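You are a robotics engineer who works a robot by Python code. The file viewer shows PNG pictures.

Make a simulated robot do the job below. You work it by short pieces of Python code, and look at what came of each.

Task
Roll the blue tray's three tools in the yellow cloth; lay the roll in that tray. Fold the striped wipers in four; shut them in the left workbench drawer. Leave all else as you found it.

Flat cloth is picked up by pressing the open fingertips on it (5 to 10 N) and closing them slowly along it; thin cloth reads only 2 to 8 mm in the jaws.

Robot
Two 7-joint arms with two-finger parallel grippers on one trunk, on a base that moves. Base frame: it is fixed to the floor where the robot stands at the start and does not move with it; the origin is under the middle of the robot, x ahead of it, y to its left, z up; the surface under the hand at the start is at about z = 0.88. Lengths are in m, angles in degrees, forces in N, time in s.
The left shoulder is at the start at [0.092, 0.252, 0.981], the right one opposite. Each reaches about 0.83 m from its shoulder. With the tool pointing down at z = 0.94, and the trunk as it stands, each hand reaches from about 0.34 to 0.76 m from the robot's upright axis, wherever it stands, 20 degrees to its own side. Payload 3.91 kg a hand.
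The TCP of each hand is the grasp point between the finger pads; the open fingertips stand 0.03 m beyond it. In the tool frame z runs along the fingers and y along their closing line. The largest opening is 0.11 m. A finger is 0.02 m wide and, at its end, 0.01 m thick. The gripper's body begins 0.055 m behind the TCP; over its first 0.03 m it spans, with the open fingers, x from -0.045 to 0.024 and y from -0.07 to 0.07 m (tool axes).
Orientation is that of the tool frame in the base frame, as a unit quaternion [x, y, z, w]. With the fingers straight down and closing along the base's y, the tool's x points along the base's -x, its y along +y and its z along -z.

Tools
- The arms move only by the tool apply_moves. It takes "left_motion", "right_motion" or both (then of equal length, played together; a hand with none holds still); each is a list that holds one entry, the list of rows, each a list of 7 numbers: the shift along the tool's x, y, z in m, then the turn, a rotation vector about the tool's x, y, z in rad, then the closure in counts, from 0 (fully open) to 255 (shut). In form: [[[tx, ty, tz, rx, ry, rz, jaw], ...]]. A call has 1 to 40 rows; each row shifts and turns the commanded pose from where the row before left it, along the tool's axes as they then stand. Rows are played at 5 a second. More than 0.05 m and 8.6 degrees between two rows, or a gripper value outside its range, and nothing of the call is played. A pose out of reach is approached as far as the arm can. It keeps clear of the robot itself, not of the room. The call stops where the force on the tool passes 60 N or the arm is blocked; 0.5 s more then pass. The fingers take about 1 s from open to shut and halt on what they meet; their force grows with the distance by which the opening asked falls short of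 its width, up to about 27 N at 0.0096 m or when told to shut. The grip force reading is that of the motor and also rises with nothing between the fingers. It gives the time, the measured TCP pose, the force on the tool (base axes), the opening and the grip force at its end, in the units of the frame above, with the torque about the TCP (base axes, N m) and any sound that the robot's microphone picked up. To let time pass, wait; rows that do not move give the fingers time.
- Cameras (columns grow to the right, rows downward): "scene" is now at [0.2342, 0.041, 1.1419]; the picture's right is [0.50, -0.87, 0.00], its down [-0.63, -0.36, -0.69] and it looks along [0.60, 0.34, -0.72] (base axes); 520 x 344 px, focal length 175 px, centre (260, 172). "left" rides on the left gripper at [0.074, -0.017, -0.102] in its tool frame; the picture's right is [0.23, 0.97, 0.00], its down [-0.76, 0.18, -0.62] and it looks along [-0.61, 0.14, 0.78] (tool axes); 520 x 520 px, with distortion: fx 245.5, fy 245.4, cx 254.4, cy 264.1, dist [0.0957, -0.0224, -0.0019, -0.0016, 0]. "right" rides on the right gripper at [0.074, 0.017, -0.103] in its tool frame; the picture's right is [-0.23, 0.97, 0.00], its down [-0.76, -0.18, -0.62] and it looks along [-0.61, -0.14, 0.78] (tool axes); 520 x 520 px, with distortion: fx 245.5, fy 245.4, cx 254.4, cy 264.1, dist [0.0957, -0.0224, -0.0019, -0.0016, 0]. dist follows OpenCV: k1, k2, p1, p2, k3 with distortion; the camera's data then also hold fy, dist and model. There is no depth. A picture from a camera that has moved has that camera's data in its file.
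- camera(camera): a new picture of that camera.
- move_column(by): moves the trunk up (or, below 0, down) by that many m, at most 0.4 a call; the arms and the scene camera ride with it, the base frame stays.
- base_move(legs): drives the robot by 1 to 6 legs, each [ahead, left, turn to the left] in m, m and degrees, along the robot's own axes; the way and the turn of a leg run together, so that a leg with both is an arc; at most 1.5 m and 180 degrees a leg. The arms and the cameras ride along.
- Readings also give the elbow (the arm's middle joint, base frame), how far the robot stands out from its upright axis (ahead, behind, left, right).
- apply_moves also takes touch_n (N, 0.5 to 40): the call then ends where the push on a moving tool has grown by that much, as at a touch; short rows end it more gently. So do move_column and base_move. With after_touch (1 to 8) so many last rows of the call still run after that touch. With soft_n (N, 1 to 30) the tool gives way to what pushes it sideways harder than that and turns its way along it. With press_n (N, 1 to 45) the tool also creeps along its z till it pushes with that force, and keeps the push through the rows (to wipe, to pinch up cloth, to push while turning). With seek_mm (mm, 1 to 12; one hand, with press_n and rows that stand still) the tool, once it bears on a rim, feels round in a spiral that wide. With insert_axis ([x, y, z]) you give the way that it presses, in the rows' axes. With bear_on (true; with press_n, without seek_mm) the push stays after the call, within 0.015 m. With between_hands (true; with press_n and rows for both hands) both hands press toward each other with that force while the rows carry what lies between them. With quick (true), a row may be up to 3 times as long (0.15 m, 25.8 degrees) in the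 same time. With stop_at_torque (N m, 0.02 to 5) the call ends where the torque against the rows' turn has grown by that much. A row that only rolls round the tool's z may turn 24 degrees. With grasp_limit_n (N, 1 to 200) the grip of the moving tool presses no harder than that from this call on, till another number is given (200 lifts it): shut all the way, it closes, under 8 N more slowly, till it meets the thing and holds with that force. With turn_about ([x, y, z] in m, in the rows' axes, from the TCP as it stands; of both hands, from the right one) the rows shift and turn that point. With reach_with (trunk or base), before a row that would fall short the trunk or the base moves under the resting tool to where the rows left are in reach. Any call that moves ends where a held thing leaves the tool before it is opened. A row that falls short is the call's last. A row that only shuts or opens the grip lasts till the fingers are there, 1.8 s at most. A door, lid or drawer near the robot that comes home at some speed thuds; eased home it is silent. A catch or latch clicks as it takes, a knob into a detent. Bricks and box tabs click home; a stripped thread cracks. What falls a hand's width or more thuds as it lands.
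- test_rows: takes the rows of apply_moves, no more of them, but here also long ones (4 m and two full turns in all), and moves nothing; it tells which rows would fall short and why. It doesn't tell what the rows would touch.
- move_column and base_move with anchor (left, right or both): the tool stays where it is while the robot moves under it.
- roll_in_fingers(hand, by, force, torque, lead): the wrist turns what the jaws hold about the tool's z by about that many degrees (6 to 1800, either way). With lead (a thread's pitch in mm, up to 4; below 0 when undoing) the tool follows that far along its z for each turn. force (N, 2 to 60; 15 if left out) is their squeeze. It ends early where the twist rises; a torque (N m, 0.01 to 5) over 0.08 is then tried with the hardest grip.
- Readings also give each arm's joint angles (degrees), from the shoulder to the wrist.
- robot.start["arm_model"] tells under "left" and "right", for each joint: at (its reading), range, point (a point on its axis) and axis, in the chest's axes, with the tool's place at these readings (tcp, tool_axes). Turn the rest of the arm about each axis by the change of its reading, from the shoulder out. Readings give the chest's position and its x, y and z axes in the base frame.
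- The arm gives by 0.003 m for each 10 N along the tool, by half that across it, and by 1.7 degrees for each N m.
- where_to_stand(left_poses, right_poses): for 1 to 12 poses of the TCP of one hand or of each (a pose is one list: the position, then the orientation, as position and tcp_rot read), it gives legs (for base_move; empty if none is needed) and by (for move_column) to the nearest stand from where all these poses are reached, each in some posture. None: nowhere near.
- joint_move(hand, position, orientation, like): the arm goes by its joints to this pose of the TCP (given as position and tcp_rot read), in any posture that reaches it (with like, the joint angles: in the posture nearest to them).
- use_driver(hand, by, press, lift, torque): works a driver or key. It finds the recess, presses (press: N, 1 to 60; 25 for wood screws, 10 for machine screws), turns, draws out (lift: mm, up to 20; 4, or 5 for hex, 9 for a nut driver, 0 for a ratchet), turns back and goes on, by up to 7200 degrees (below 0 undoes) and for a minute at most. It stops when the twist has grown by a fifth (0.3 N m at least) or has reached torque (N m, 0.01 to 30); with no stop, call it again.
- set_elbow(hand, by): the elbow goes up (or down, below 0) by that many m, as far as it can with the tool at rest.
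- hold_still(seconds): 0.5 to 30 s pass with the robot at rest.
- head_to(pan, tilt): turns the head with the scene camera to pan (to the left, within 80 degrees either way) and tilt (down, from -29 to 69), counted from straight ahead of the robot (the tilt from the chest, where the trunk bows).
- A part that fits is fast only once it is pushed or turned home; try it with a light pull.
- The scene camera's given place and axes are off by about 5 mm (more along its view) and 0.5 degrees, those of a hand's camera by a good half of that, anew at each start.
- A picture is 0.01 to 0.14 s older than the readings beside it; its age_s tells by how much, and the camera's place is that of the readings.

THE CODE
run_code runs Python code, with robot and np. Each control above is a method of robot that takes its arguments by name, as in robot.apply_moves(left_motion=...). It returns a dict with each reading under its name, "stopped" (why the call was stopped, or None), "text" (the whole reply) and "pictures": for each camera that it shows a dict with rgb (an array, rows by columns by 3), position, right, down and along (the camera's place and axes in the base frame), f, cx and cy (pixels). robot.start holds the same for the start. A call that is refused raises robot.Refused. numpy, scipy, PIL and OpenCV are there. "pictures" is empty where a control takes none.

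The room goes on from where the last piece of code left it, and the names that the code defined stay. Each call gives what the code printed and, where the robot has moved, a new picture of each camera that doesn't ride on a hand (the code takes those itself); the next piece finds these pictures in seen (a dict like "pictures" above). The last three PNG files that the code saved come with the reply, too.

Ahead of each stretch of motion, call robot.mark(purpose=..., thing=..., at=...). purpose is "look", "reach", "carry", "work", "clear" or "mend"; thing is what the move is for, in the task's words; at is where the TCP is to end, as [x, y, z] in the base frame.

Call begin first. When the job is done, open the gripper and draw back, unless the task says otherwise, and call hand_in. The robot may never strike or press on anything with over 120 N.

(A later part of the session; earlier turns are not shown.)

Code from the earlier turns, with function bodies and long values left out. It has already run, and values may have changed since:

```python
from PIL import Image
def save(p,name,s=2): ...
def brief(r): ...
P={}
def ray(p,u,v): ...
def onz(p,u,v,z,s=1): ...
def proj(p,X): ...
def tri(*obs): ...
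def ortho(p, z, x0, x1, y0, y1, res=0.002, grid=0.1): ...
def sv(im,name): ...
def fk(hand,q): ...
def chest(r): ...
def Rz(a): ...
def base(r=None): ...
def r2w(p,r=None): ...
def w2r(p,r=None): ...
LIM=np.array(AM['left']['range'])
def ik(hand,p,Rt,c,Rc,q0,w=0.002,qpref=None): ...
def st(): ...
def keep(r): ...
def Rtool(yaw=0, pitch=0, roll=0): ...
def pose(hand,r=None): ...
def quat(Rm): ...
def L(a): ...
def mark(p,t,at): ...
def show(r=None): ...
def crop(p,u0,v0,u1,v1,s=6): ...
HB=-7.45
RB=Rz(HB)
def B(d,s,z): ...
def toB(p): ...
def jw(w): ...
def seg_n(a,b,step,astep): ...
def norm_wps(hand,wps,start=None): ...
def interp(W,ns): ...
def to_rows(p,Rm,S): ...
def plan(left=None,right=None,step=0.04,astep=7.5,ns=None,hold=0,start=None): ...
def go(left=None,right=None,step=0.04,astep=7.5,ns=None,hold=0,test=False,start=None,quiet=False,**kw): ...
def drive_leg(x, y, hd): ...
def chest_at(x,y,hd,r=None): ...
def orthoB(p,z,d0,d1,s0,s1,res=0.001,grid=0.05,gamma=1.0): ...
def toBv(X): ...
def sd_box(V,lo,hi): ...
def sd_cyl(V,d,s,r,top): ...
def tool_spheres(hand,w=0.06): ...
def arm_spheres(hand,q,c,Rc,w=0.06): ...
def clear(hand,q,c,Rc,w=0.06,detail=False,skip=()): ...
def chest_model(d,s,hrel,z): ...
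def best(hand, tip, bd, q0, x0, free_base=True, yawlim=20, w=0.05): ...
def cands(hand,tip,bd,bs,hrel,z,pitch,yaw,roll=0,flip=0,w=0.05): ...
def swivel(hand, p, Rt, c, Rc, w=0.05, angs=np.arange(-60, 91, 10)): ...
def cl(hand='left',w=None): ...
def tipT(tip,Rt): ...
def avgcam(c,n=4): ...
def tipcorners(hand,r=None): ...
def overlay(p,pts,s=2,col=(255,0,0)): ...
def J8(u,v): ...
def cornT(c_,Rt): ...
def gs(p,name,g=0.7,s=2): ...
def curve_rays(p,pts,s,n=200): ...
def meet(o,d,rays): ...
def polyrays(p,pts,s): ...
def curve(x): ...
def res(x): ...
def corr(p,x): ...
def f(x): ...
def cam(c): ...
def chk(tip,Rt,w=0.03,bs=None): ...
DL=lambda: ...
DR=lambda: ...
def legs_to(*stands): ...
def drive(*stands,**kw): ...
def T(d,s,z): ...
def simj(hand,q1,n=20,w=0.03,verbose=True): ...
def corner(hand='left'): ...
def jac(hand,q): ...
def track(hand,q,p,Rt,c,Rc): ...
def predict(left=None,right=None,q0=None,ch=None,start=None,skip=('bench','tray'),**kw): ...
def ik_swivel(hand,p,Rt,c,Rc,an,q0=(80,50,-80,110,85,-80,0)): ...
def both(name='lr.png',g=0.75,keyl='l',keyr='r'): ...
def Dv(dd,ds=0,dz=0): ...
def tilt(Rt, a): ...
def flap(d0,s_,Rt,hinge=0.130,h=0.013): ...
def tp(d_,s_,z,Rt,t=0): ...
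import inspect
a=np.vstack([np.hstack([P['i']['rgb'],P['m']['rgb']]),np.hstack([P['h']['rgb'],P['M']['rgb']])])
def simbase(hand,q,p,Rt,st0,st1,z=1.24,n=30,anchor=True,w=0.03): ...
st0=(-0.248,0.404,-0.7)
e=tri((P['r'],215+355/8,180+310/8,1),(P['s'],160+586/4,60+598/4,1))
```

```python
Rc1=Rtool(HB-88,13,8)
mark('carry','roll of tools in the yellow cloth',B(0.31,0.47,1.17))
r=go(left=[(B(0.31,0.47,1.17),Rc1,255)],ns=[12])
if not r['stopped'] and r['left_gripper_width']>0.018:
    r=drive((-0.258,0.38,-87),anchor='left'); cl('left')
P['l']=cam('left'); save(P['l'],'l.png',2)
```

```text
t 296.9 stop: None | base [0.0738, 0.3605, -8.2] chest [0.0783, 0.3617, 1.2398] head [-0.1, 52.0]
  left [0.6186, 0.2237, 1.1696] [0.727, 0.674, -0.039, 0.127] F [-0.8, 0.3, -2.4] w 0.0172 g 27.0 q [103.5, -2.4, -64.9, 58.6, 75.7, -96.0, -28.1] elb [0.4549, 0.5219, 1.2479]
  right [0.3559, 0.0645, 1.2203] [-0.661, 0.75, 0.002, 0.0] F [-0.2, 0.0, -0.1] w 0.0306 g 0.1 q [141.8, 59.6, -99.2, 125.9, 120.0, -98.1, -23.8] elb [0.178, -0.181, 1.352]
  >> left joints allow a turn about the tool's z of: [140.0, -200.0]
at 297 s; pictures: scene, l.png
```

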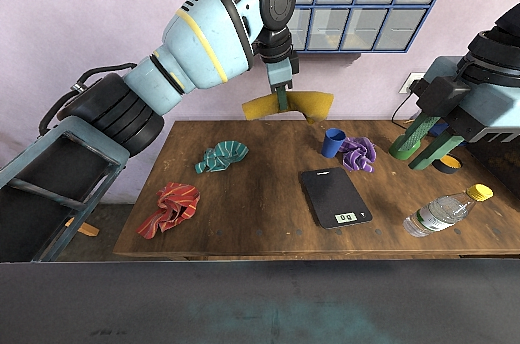

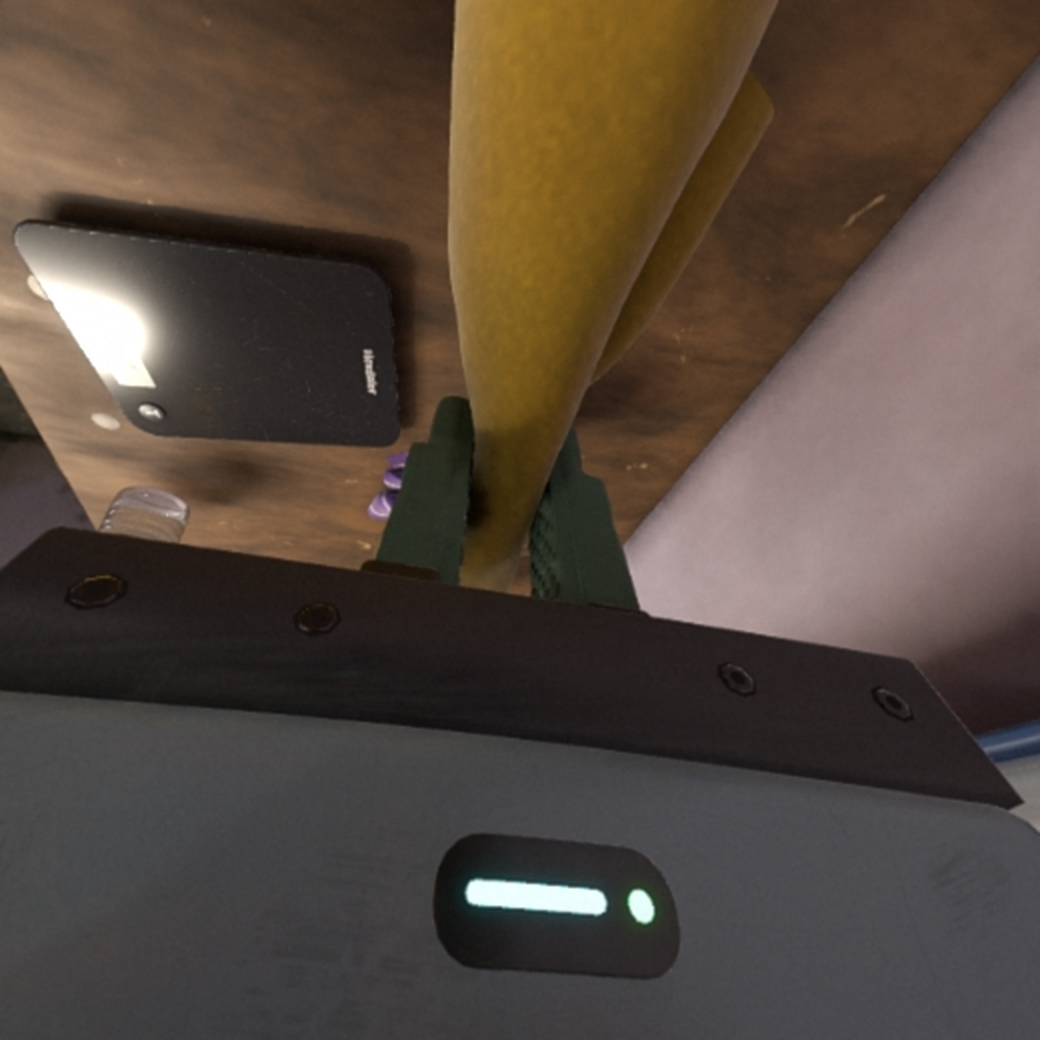

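```python
P['s']=avgcam('scene'); P['r']=cam('right')
sv(crop(P['s'],225,55,355,145,8),'s.png'); save(P['r'],'r.png',2)
r=keep(robot.hold_still(seconds=1.0)); show()
```

```text
t 298.7 stop: None | base [0.0738, 0.3605, -8.2] chest [0.0783, 0.3618, 1.2398] head [-0.1, 52.0]
  left [0.6185, 0.2237, 1.1699] [0.727, 0.674, -0.039, 0.127] F [-0.5, 0.6, -2.6] w 0.0172 g 27.2 q [103.5, -2.5, -64.9, 58.6, 75.8, -96.1, -28.1] elb [0.4551, 0.522, 1.2492]
  right [0.3559, 0.0646, 1.2205] [-0.661, 0.75, 0.001, 0.0] F [-0.4, 0.0, -0.1] w 0.0306 g 0.0 q [141.8, 59.6, -99.2, 125.9, 120.0, -98.1, -23.8] elb [0.178, -0.181, 1.352]
at 299 s; pictures: scene, s.png, r.png
```

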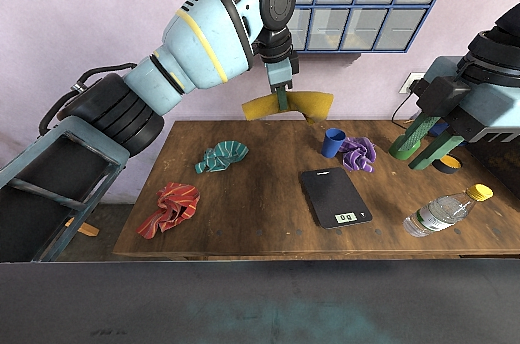

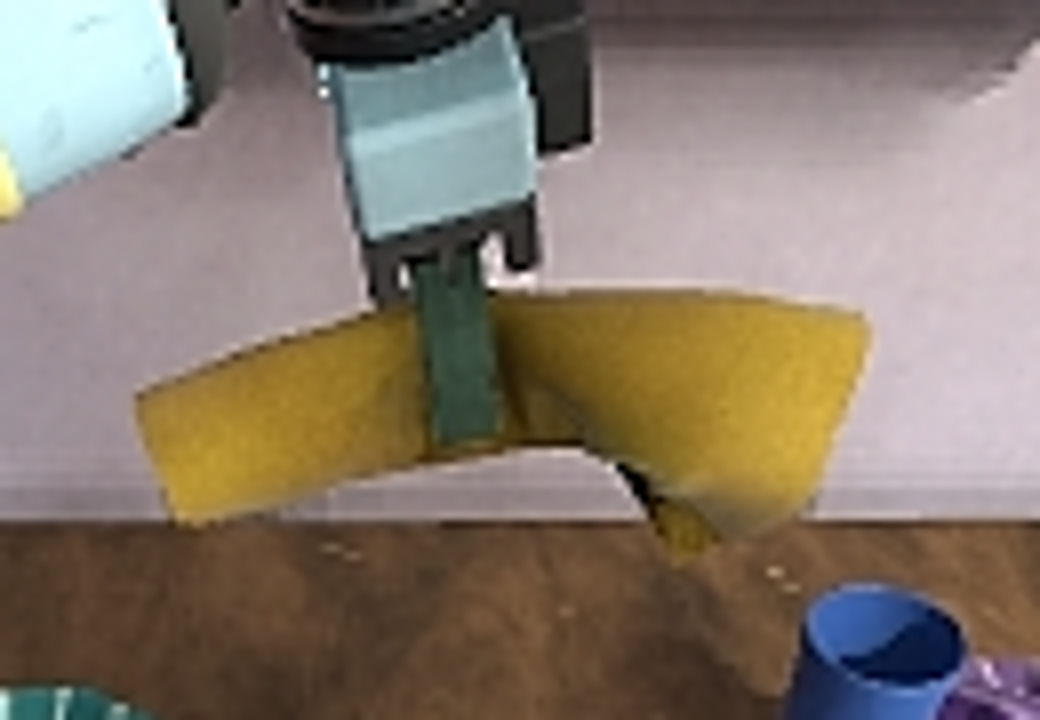

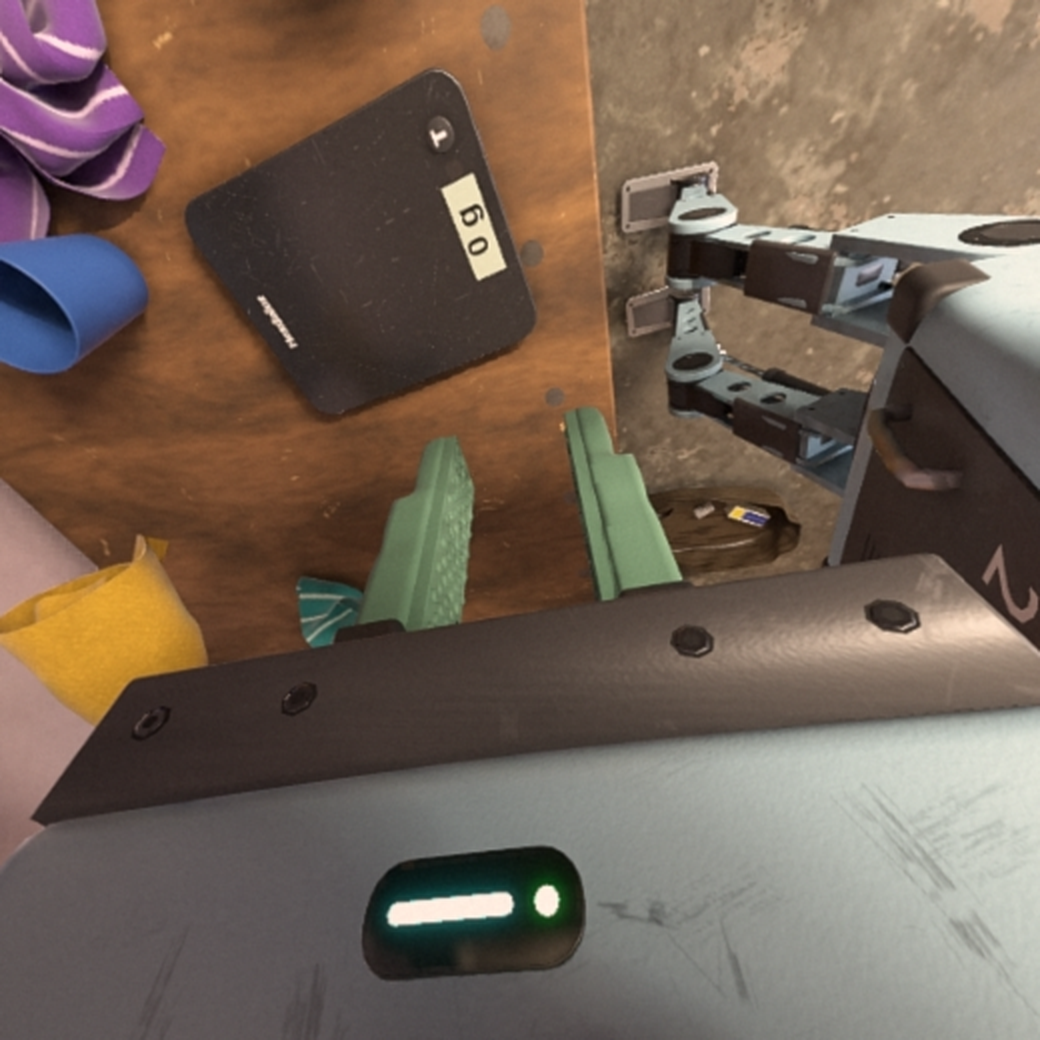

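```python
mark('carry','roll of tools in the yellow cloth',B(0.31,1.11,1.17))
r=drive((-0.258,0.38,-87),anchor='left'); cl('left')
print(toB(pose('left')[0]))
```

```text
t 311.5 stop: None | base [0.0644, 0.3843, -93.7] chest [0.0652, 0.3834, 1.2402] head [-0.1, 52.0]
  left [0.6196, 0.2271, 1.17] [0.726, 0.675, -0.04, 0.127] F [0.1, 0.1, -2.5] w 0.0172 g 28.0 q [94.3, 142.1, -63.3, 132.2, 103.8, -86.3, -7.0] elb [0.5571, 0.5711, 1.2879]
  right [-0.212, 0.0851, 1.2208] [0.028, 1.0, 0.001, 0.001] F [0.1, 0.4, -0.3] w 0.0306 g 0.0 q [141.7, 59.6, -99.3, 125.9, 119.9, -98.1, -23.9] elb [-0.4701, 0.2448, 1.3531]
  base [-0.2603  0.3817  0.    ] -86.2
  TCP [0.3106 0.4656 1.17  ] elb [0.204  0.1326 1.2879] base [-0.2603  0.3817  0.    ] -86.2 {}
[0.3106 0.4656 1.17  ]
at 312 s; pictures: scene
```

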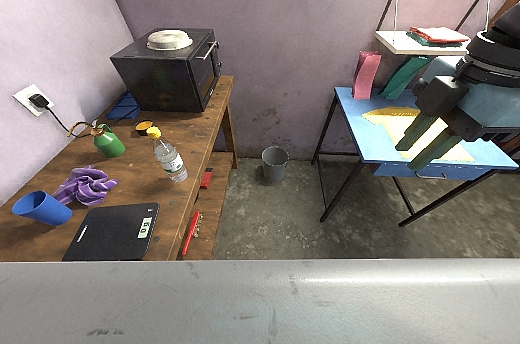

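```python
e=tri((P['r'],75,272,1),(P['s'],310,124,1)); print(toB(e[0]),e[1])
P['l']=cam('left'); save(P['l'],'l.png',2)
```

```text
[0.3442 0.5698 1.057 ] [0.001, 0.001]
at 312 s; pictures: l.png
```

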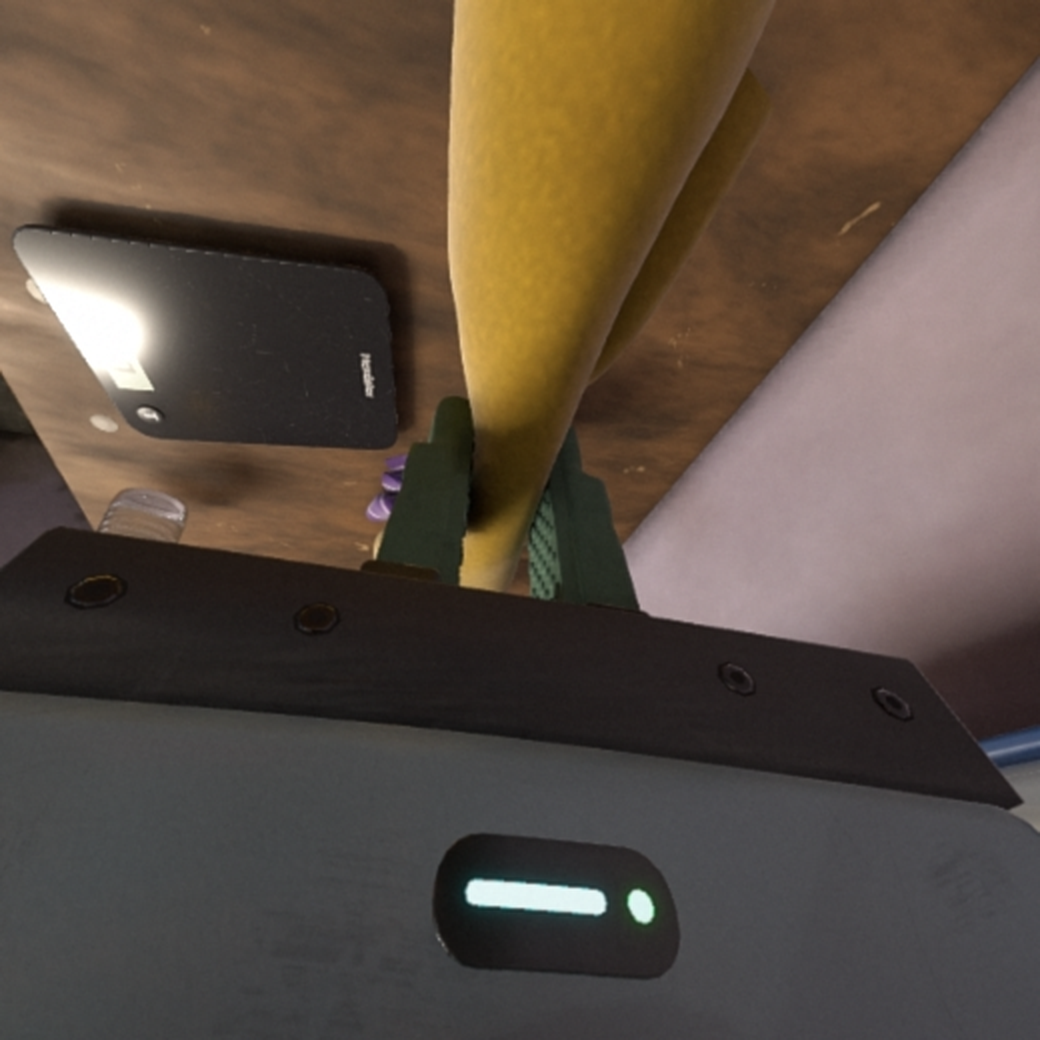

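```python
p0,R0=pose('left')
mark('carry','roll of tools in the yellow cloth',B(0.31,1.09,1.22))
predict(left=[(p0+np.array([0,0,0.05]),R0,255)])
r=go(left=[(p0+np.array([0,0,0.05]),R0,255)],ns=[3])
if not r['stopped'] and r['left_gripper_width']>0.012:
    r=drive((-0.256,1.01,-87)); cl('left')
P['l']=cam('left'); save(P['l'],'l.png',2)
```

```text
pred left q [ 91. 140. -53. 128. 110. -92.  -7.] elb [0.21  0.141 1.303] clear (0.081, {}) err 0.0 limit (6, 2) minj6 89
t 312.6 stop: None | base [0.0644, 0.3843, -93.7] chest [0.0652, 0.383, 1.24] head [-0.1, 52.0]
  left [0.6194, 0.227, 1.2199] [0.726, 0.675, -0.04, 0.127] F [-0.1, 0.6, -2.2] w 0.0172 g 26.6 q [95.2, 138.3, -53.4, 127.6, 108.6, -96.1, -5.9] elb [0.5702, 0.5572, 1.287]
  right [-0.212, 0.0849, 1.2207] [0.028, 1.0, 0.002, 0.001] F [0.2, 0.4, 0.2] w 0.0306 g 0.1 q [141.8, 59.6, -99.2, 125.9, 119.9, -98.1, -23.8] elb [-0.47, 0.2449, 1.3519]
  >> left joints allow a turn about the tool's z of: [170.0, -180.0]
t 334.1 stop: None | base [-0.0175, -0.2357, -95.1] chest [-0.0175, -0.2416, 1.2402] head [-0.1, 52.0]
  left [0.5338, -0.4089, 1.2201] [0.732, 0.668, -0.041, 0.127] F [0.1, 0.7, -2.2] w 0.0172 g 26.8 q [95.1, 138.3, -53.4, 127.6, 108.6, -96.0, -5.9] elb [0.4899, -0.08, 1.2869]
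  right [-0.3006, -0.534, 1.221] [0.037, 0.999, 0.001, 0.001] F [0.2, 0.8, -0.2] w 0.0306 g 0.0 q [141.8, 59.6, -99.2, 125.9, 119.9, -98.1, -23.8] elb [-0.5547, -0.3699, 1.3522]
  base [-0.2611  1.0071  0.    ] -87.6
  TCP [0.308  1.1073 1.2201] elb [0.2218 0.7869 1.2869] base [-0.2611  1.0071  0.    ] -87.6 {}
at 334 s; pictures: scene, l.png
```

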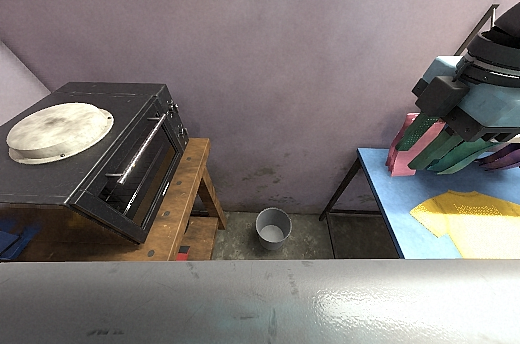

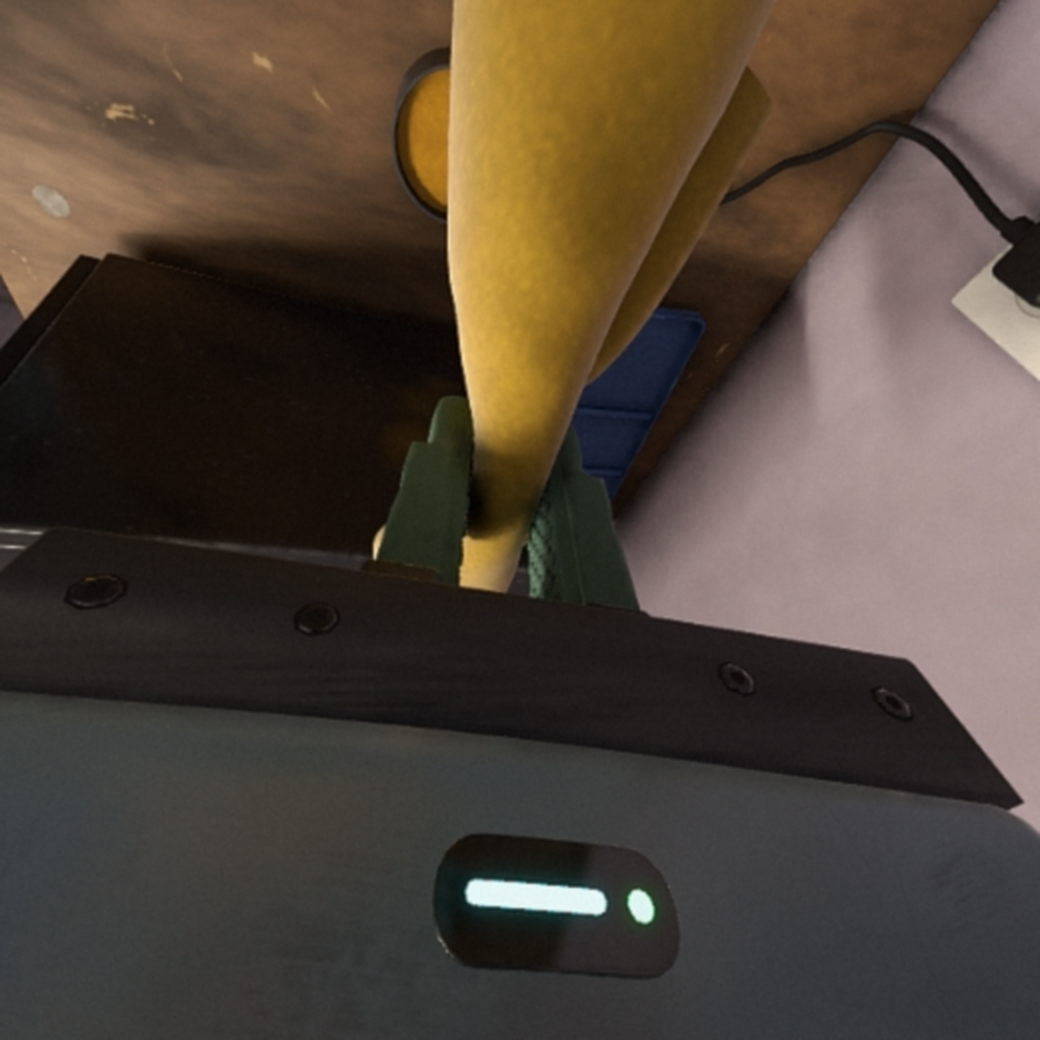

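```python
def Wl(pit,ro,de=0.497):
    return [(B(0.46,1.135,1.20),Rtool(HB-87,pit+2,6),255),
            (tipT(B(0.52,1.27,1.07),Rtool(HB-86,pit+2,3)),Rtool(HB-86,pit+2,3),255),
            (tipT(B(0.525,1.34,0.985),Rtool(HB-86,pit,1)),Rtool(HB-86,pit,1),255),
            (tipT(B(de,1.34,0.895),Rtool(HB-86,pit,ro)),Rtool(HB-86,pit,ro),255)]
for pit in (10,13,16):
    for ro in (-5,-9):
        print(pit,ro); predict(left=Wl(pit,ro))
sv(orthoB(P['l'],0.894,0.35,0.65,1.1,1.55,res=0.0005,gamma=0.6),'o.png')
```

```text
10 -5
  pred left q [ 72.  82. -79.  51. 110. -66. -35.] elb [0.32  1.078 1.201] clear (0.01, {'oven': (0.01, 20), 'wall': (0.04, 5)}) err 0.0001 limit (12, 2) minj6 66
10 -9
  pred left q [ 72.  79. -78.  43. 113. -71. -41.] elb [0.316 1.092 1.192] clear (0.014, {'oven': (0.014, 20), 'wall': (0.031, 5)}) err 0.0001 limit (12, 2) minj6 71
13 -5
  pred left q [ 75.  84. -85.  53. 114. -62. -37.] elb [0.322 1.068 1.207] clear (0.015, {'oven': (0.015, 19), 'wall': (0.04, 5)}) err 0.0 limit (11, 2) minj6 62
13 -9
  pred left q [ 75.  81. -84.  46. 119. -67. -42.] elb [0.319 1.081 1.2  ] clear (0.021, {'oven': (0.021, 20), 'wall': (0.032, 5)}) err 0.0 limit (11, 2) minj6 67
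16 -5
  pred left q [ 79.  86. -91.  56. 118. -58. -38.] elb [0.324 1.058 1.212] clear (0.02, {'oven': (0.02, 19), 'wall': (0.041, 5)}) err 0.0 limit (11, 2) minj6 58
16 -9
  pred left q [ 78.  83. -90.  49. 124. -63. -44.] elb [0.321 1.072 1.206] clear (0.024, {'oven': (0.05, 19), 'wall': (0.024, 4)}) err 0.0 limit (11, 2) minj6 63
at 334 s; pictures: o.png
```

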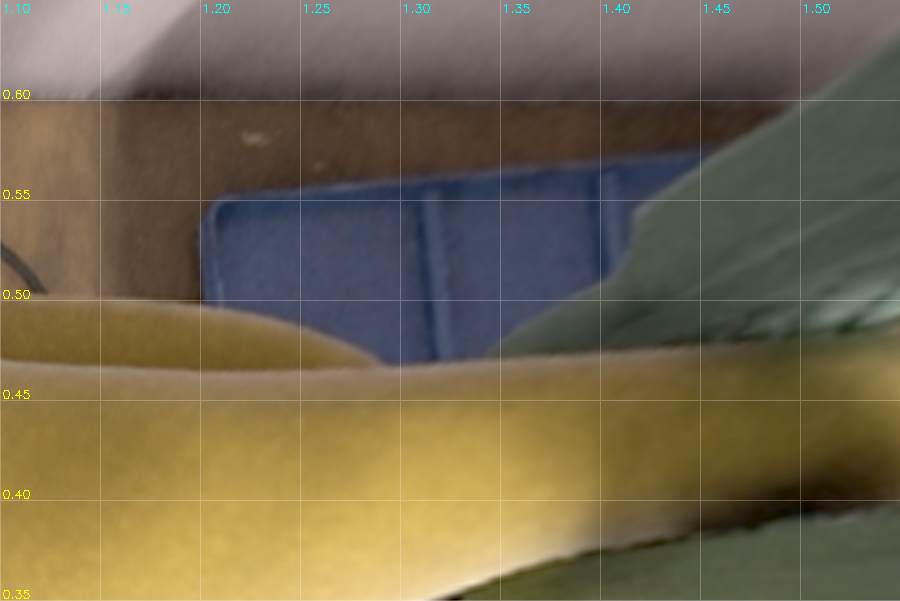

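```python
W=Wl(14,-8,0.488); predict(left=W)
mark('carry','roll of tools in the yellow cloth',W[-1][0])
r=go(left=W[:3],step=0.025); cl('left')
P['l']=cam('left'); gs(P['l'],'l.png',0.7)
```

```text
pred left q [ 76.  84. -87.  53. 118. -63. -39.] elb [0.322 1.067 1.208] clear (0.018, {'oven': (0.018, 19), 'wall': (0.043, 5)}) err 0.0 limit (11, 2) minj6 63
t 338.8 stop: None | base [-0.0175, -0.2358, -95.1] chest [-0.0174, -0.243, 1.2406] head [-0.1, 52.0]
  left [0.7181, -0.6622, 1.0139] [0.72, 0.683, -0.083, 0.09] F [0.0, 0.4, -2.4] w 0.0172 g 26.5 q [82.7, 88.3, -76.1, 58.0, 99.1, -71.3, -29.8] elb [0.5591, -0.353, 1.2289]
  right [-0.3005, -0.5357, 1.2209] [0.037, 0.999, 0.001, 0.001] F [0.1, 0.2, -0.5] w 0.0306 g 0.1 q [141.7, 59.6, -99.3, 125.9, 119.9, -98.0, -23.9] elb [-0.5549, -0.3702, 1.3529]
  >> left joints allow a turn about the tool's z of: [140.0, -200.0]
  TCP [0.5236 1.3346 1.0139] elb [0.3258 1.0486 1.2289] base [-0.2611  1.0072  0.    ] -87.6 {'oven': (0.046, 19), 'wall': (0.025, 4)}
at 339 s; pictures: scene, l.png
```

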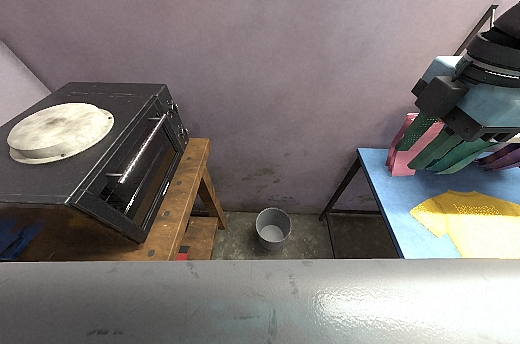

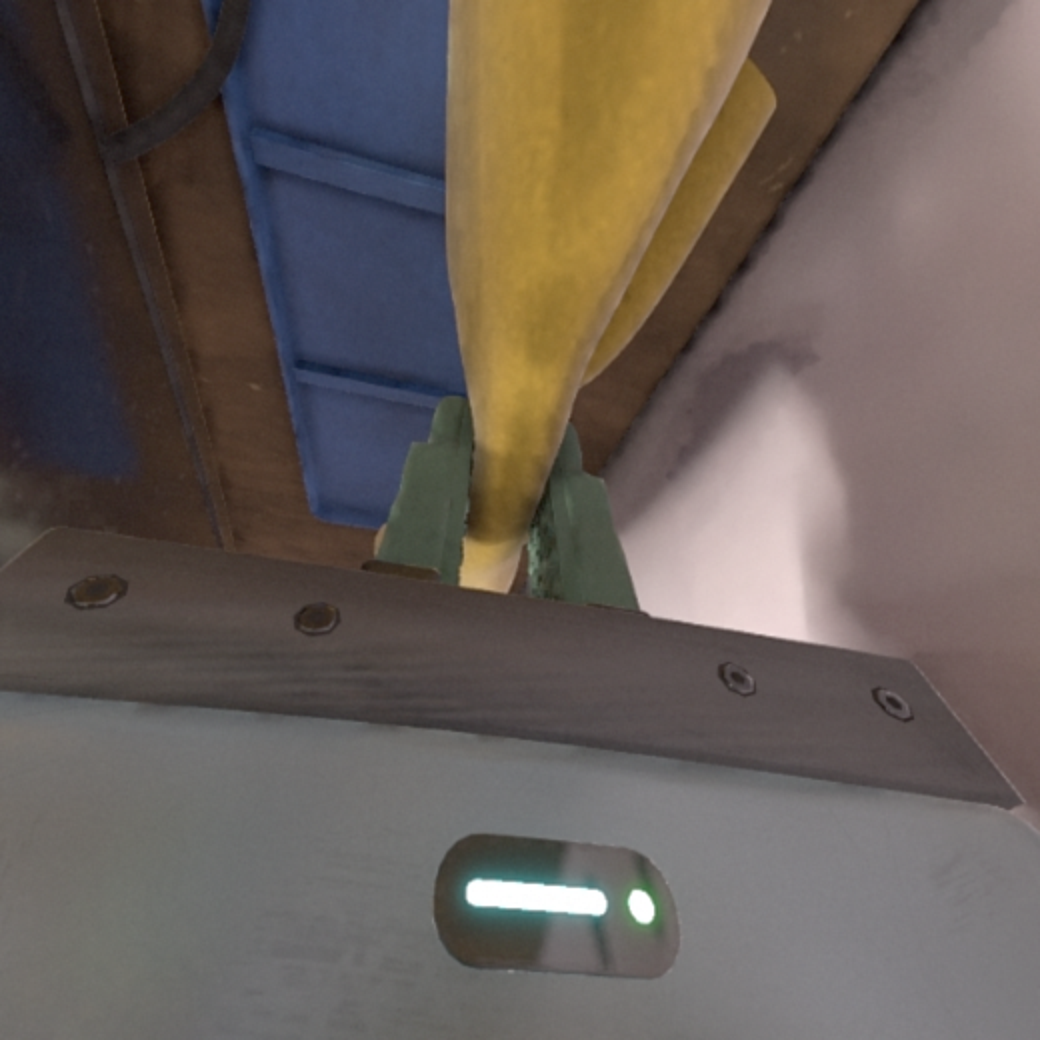

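```python
Rf=Rtool(HB-86,14,-8); Rm_=Rtool(HB-86,14,-5)
W=[(tipT(B(0.503,1.342,0.935),Rm_),Rm_,255),(tipT(B(0.488,1.342,0.892),Rf),Rf,255)]
mark('carry','roll of tools in the yellow cloth',W[-1][0])
r=go(left=W,ns=[5,8],touch_n=6); cl('left')
P['l']=cam('left'); gs(P['l'],'l.png',0.7)
```

```text
t 343.5 stop: stopped in row 12 (left hand): the force on the tool changed by as much as was asked; the commanded pose now lies on the row's line, as far along as the tool got | base [-0.0174, -0.2358, -95.1] chest [-0.0176, -0.2427, 1.2405] head [-0.1, 52.0]
  left [0.69, -0.658, 0.9349] [0.729, 0.67, -0.132, 0.037] F [0.2, 0.4, -2.5] w 0.0172 g 26.8 q [72.3, 84.5, -79.7, 53.4, 115.4, -64.5, -38.3] elb [0.5539, -0.3689, 1.209]
  right [-0.3006, -0.5354, 1.2208] [0.037, 0.999, 0.001, 0.001] F [0.1, 0.6, 0.2] w 0.0306 g 0.1 q [141.7, 59.6, -99.3, 125.9, 119.9, -98.1, -23.9] elb [-0.5549, -0.3702, 1.3529]
  >> left joints allow a turn about the tool's z of: [130.0, -210.0]
  >> stopped in row 12 (left hand): the force on the tool changed by as much as was asked; the commanded pose now lies on the row's line, as far along as the tool got
  !! left off by [0.0035 0.     0.0141]
  TCP [0.4952 1.3341 0.9349] elb [0.3227 1.065  1.209 ] base [-0.261   1.0071  0.    ] -87.6 {'oven': (0.019, 19), 'wall': (0.04, 5), 'bench': (0.056, 18), 'tray': (0.041, 18)}
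at 344 s; pictures: scene, l.png
```

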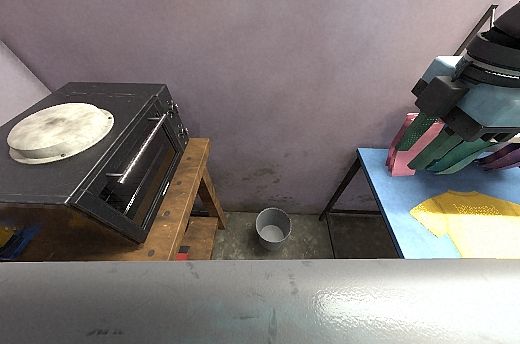

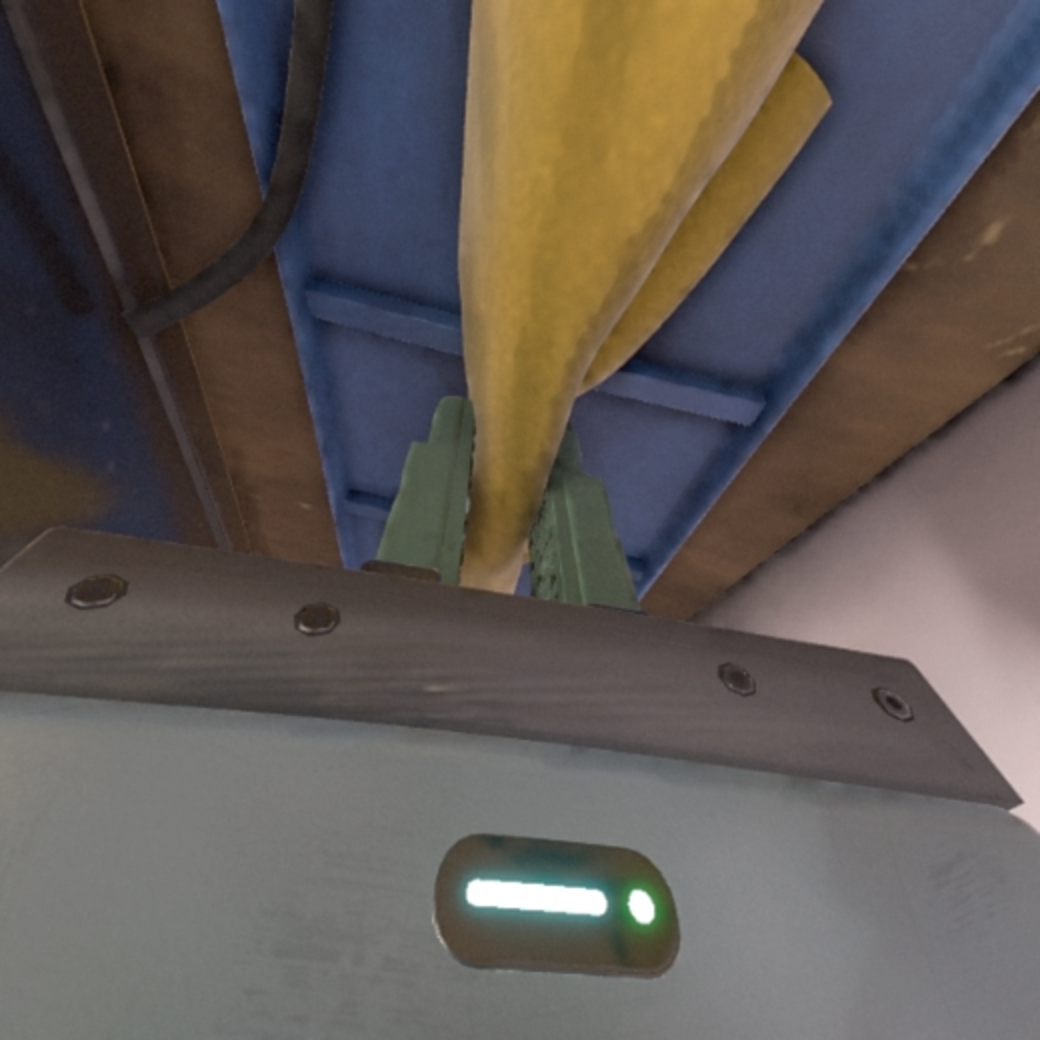

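```python
p0,R0=pose('left')
W=[(p0+Dv(0.002,0,-0.003),R0,jw(0.021)),(p0+Dv(0.016,0,-0.003),R0,jw(0.055))]
mark('clear','roll of tools in the yellow cloth',W[-1][0])
r=go(left=W,ns=[3,7],hold=2); cl('left')
P['l']=cam('left'); gs(P['l'],'l.png',0.7)
```

```text
t 346.1 stop: None | base [-0.0175, -0.2358, -95.1] chest [-0.0177, -0.2426, 1.2406] head [-0.1, 52.0]
  left [0.7062, -0.6602, 0.9321] [0.729, 0.671, -0.133, 0.036] F [0.1, 0.4, -0.3] w 0.0553 g 0.0 q [72.3, 81.1, -78.9, 45.1, 116.4, -67.0, -43.0] elb [0.5478, -0.385, 1.1988]
  right [-0.3008, -0.5353, 1.2208] [0.037, 0.999, 0.001, 0.001] F [0.0, 0.7, 0.1] w 0.0306 g 0.0 q [141.7, 59.6, -99.3, 125.9, 119.9, -98.0, -23.9] elb [-0.5549, -0.3702, 1.3529]
  >> left joints allow a turn about the tool's z of: [130.0, -210.0]
  TCP [0.5115 1.3341 0.9321] elb [0.3188 1.0818 1.1988] base [-0.2611  1.0072  0.    ] -87.6 {'oven': (0.025, 20), 'wall': (0.024, 5), 'bench': (0.05, 18), 'tray': (0.035, 18)}
at 346 s; pictures: scene, l.png
```

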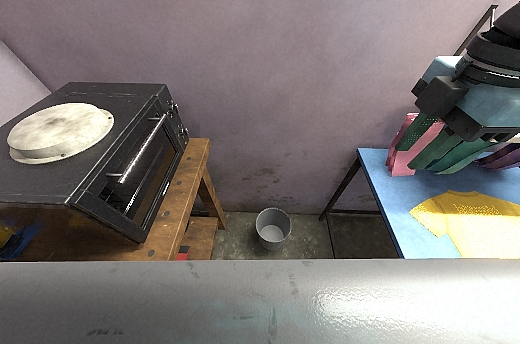

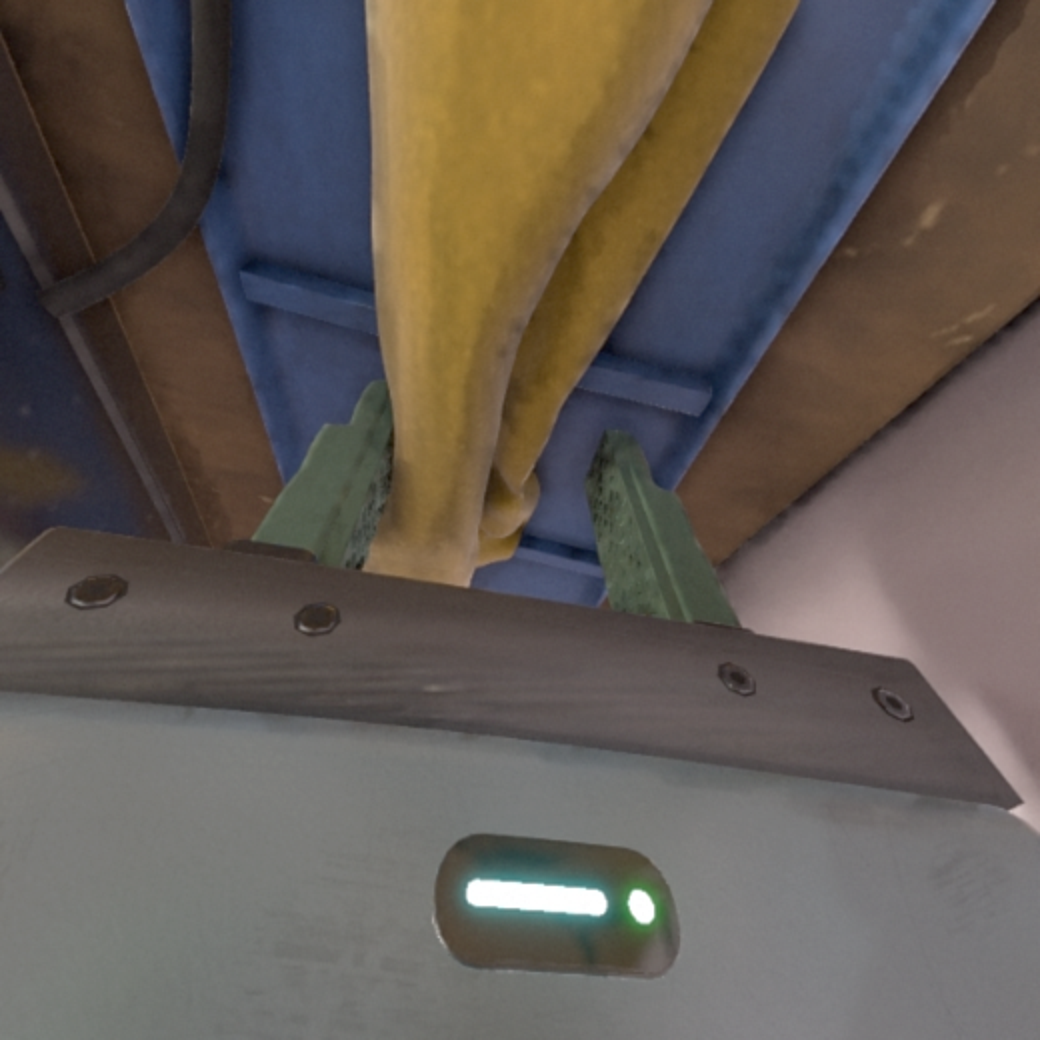

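```python
def tq(d_,s_,z,yaw,pit,ro,jaw): 
    Rt=Rtool(HB+yaw,pit,ro); return (tipT(B(d_,s_,z),Rt),Rt,jaw)
print(toB(pose('left')[0]+0.03*pose('left')[1][:,2]))
W=[tq(0.527,1.342,0.910,-86,14,4,None),tq(0.527,1.335,0.97,-86,17,4,None),tq(0.495,1.22,1.0,-86,25,0,jw(0.05))]
predict(left=W)
mark('clear','roll of tools in the yellow cloth',W[-1][0])
r=go(left=W,ns=[5,3,6]); cl('left')
P['l']=cam('left'); gs(P['l'],'l.png',0.7)
```

```text
[0.5081 1.3416 0.9032]
  pred left q [ 80. 116. -87.  86. 118. -52. -38.] elb [0.299 0.9   1.286] clear (0.014, {'oven': (0.014, 19), 'wall': (0.027, 4)}) err 0.0 limit (31, 2) minj6 52
t 349.5 stop: None | base [-0.0175, -0.2358, -95.1] chest [-0.0177, -0.2429, 1.2408] head [-0.1, 52.0]
  left [0.7056, -0.5318, 1.0264] [0.711, 0.67, -0.158, 0.148] F [0.3, 0.3, 0.1] w 0.0491 g 0.0 q [80.5, 116.5, -87.7, 86.3, 117.2, -51.8, -37.5] elb [0.552, -0.2009, 1.2839]
  right [-0.3008, -0.5358, 1.2206] [0.037, 0.999, 0.002, 0.001] F [0.1, 0.2, 0.2] w 0.0306 g 0.1 q [141.6, 59.6, -99.3, 125.9, 119.8, -98.0, -23.9] elb [-0.5549, -0.3702, 1.3529]
  >> left joints allow a turn about the tool's z of: [140.0, -230.0]
  TCP [0.4943 1.2069 1.0264] elb [0.2991 0.8987 1.2839] base [-0.2611  1.0072  0.    ] -87.6 {'oven': (0.048, 0), 'wall': (0.054, 4)}
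at 349 s; pictures: scene, l.png
```

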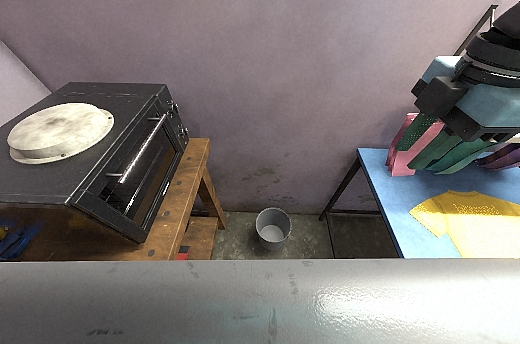

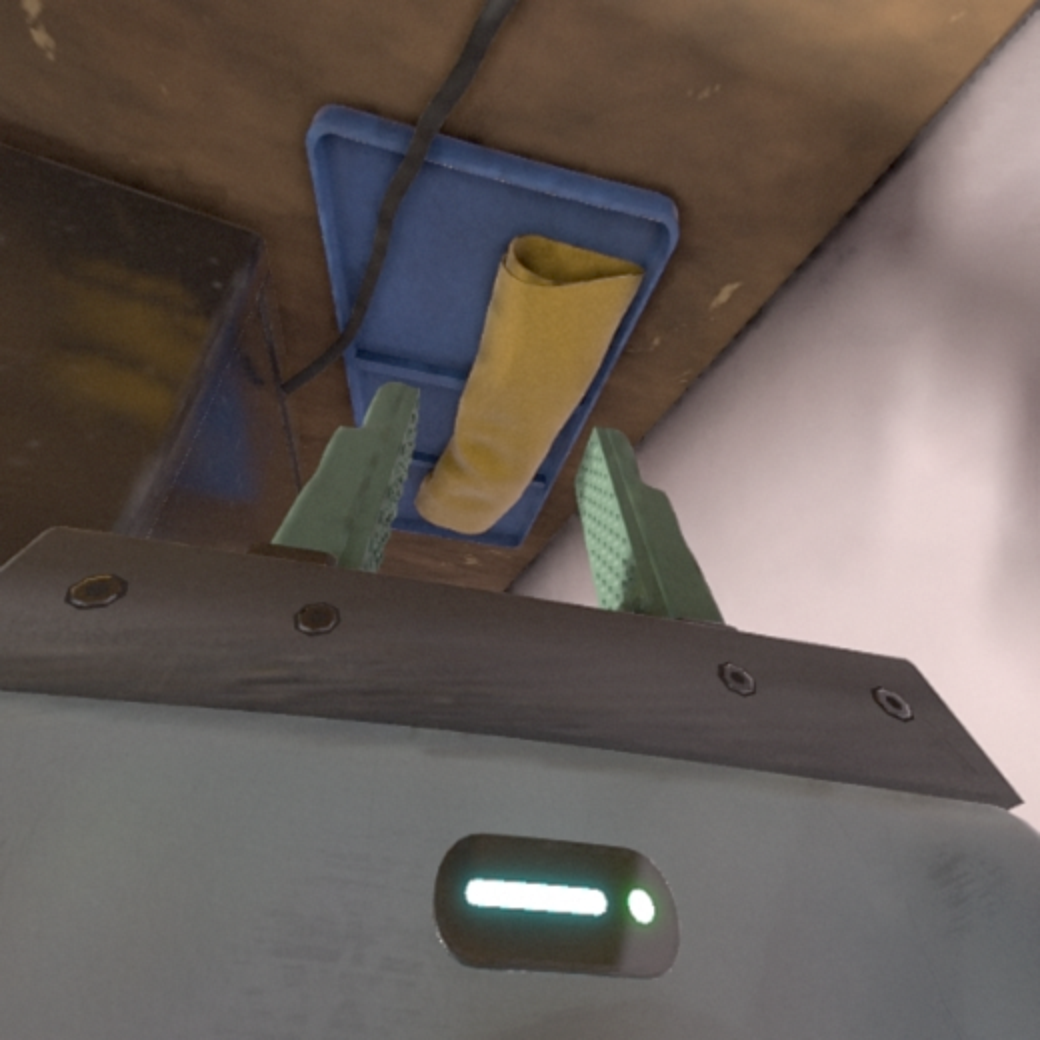

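```python
P['tray1']=avgcam('left')
sv(orthoB(P['tray1'],0.894,0.36,0.62,1.12,1.58,res=0.0004,gamma=0.7),'o.png')
```

```text
at 349 s; pictures: o.png
```

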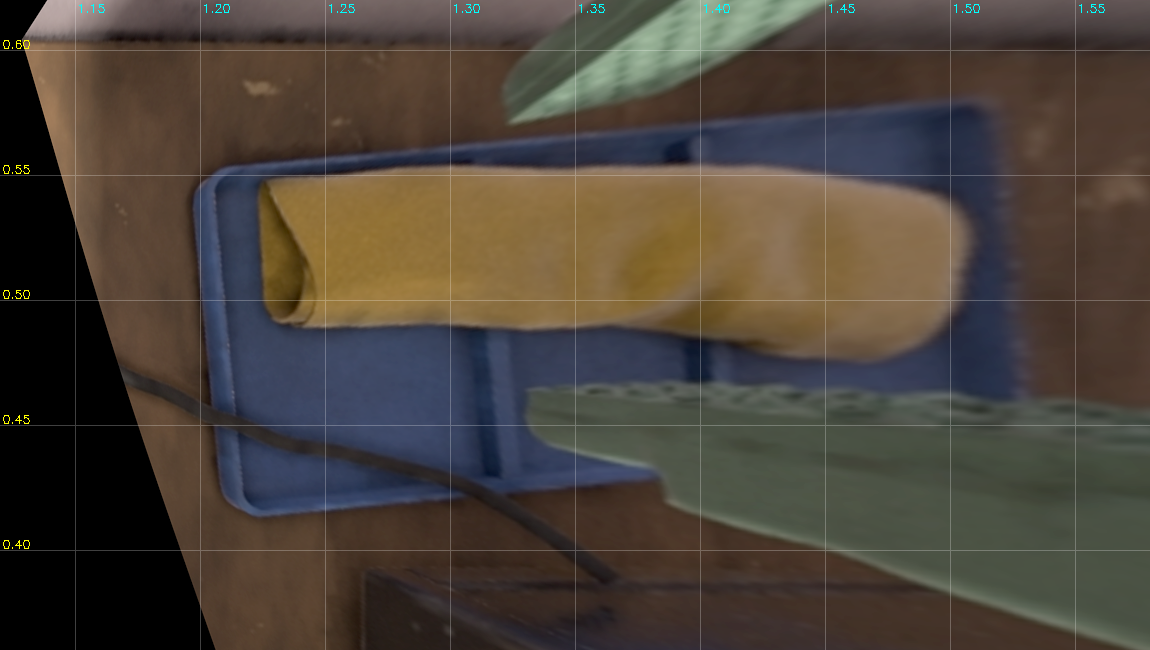

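```python
jp=jw(0.03)
def Wp(pe,ro=0,yaw=-87):
    z=lambda p:0.8805+0.01*np.sin(np.radians(p))
    return [tq(0.503,1.178,0.94,-86,24,0,jp),tq(0.504,1.182,z(24),-86,24,0,jp),tq(0.507,1.26,z(24),-86,24,0,jp),tq(0.512,1.372,z(pe),yaw,pe,ro,jp)]
for pe in (26,30,34,38):
    for ro in (0,-3):
        print(pe,ro); predict(left=Wp(pe,ro))
```

```text
26 0
  pred left q [  88.   85. -107.   56.  128.  -43.  -45.] elb [0.323 1.065 1.213] clear (0.012, {'wall': (0.045, 4), 'oil': (0.016, 14), 'plug': (0.027, 11), 'spout': (0.012, 20)}) err 0.0 limit (30, 2) minj6 39
26 -3
  pred left q [  89.   83. -109.   51.  135.  -46.  -51.] elb [0.321 1.074 1.209] clear (0.012, {'wall': (0.045, 4), 'oil': (0.016, 14), 'plug': (0.027, 11), 'spout': (0.012, 20)}) err 0.0001 limit (29, 5) minj6 39
30 0
  pred left q [  89.   86. -110.   58.  134.  -38.  -49.] elb [0.324 1.055 1.214] clear (0.012, {'wall': (0.045, 4), 'oil': (0.016, 14), 'plug': (0.027, 11), 'spout': (0.012, 20)}) err 0.0 limit (30, 5) minj6 38
30 -3
  pred left q [  89.   85. -111.   53.  141.  -42.  -55.] elb [0.323 1.064 1.211] clear (0.012, {'wall': (0.045, 4), 'oil': (0.016, 14), 'plug': (0.027, 11), 'spout': (0.012, 20)}) err 0.0001 limit (23, 5) minj6 39
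34 0
  pred left q [  90.   88. -113.   60.  142.  -34.  -56.] elb [0.325 1.047 1.216] clear (0.012, {'wall': (0.045, 4), 'oil': (0.016, 14), 'plug': (0.027, 11), 'spout': (0.012, 20)}) err 0.0001 limit (22, 5) minj6 34
34 -3
  pred left q [  91.   86. -114.   55.  149.  -39.  -62.] elb [0.324 1.056 1.213] clear (0.012, {'wall': (0.045, 4), 'oil': (0.016, 14), 'plug': (0.027, 11), 'spout': (0.012, 20)}) err 0.0001 limit (15, 5) minj6 39
38 0
  pred left q [  92.   89. -117.   61.  152.  -31.  -64.] elb [0.325 1.04  1.216] clear (0.012, {'wall': (0.045, 4), 'oil': (0.016, 14), 'plug': (0.027, 11), 'spout': (0.012, 20)}) err 0.0001 limit (12, 5) minj6 31
38 -3
  pred left q [  92.   87. -118.   56.  158.  -36.  -70.] elb [0.324 1.05  1.214] clear (0.012, {'wall': (0.045, 4), 'oil': (0.016, 14), 'plug': (0.027, 11), 'spout': (0.012, 20)}) err 0.0001 limit (6, 5) minj6 36
at 349 s; pictures: none, as the robot has not moved
```

```python
z_=lambda p:0.8807+0.01*np.sin(np.radians(p))
for ps in (10,14,18):
    W=[tq(0.503,1.181,0.94,-86,ps,0,jp),tq(0.504,1.183,z_(ps),-86,ps,0,jp),tq(0.507,1.26,z_(ps+6),-86,ps+6,0,jp),tq(0.512,1.372,z_(30),-87,30,-2,jp)]
    predict(left=W[:2]); predict(left=W)
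```

```text
pred left q [ 74. 105. -99.  76. 116. -48. -38.] elb [0.318 0.956 1.261] clear (0.022, {'wall': (0.043, 4), 'oil': (0.022, 14), 'plug': (0.049, 13), 'spout': (0.053, 20)}) err 0.0 limit (33, 2) minj6 48
  pred left q [ 79.  86. -98.  55. 136. -42. -52.] elb [0.323 1.059 1.209] clear (0.022, {'wall': (0.043, 4), 'oil': (0.022, 14), 'plug': (0.049, 13), 'spout': (0.053, 20)}) err 0.0 limit (28, 5) minj6 42
  pred left q [  78.  107. -103.   77.  119.  -45.  -42.] elb [0.316 0.944 1.26 ] clear (0.019, {'wall': (0.043, 4), 'oil': (0.019, 14), 'plug': (0.042, 13), 'spout': (0.042, 20)}) err 0.0 limit (32, 2) minj6 45
  pred left q [  83.   85. -103.   55.  137.  -41.  -53.] elb [0.323 1.059 1.21 ] clear (0.019, {'wall': (0.043, 4), 'oil': (0.019, 14), 'plug': (0.042, 13), 'spout': (0.042, 20)}) err 0.0 limit (27, 5) minj6 41
  pred left q [  82.  109. -106.   78.  122.  -42.  -45.] elb [0.313 0.932 1.258] clear (0.017, {'wall': (0.044, 4), 'oil': (0.017, 14), 'plug': (0.037, 11), 'spout': (0.031, 20)}) err 0.0 limit (32, 2) minj6 42
  pred left q [  87.   85. -108.   55.  138.  -41.  -53.] elb [0.323 1.06  1.212] clear (0.017, {'wall': (0.044, 4), 'oil': (0.017, 14), 'plug': (0.037, 11), 'spout': (0.031, 20)}) err 0.0001 limit (26, 5) minj6 39
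at 349 s; pictures: none, as the robot has not moved
```

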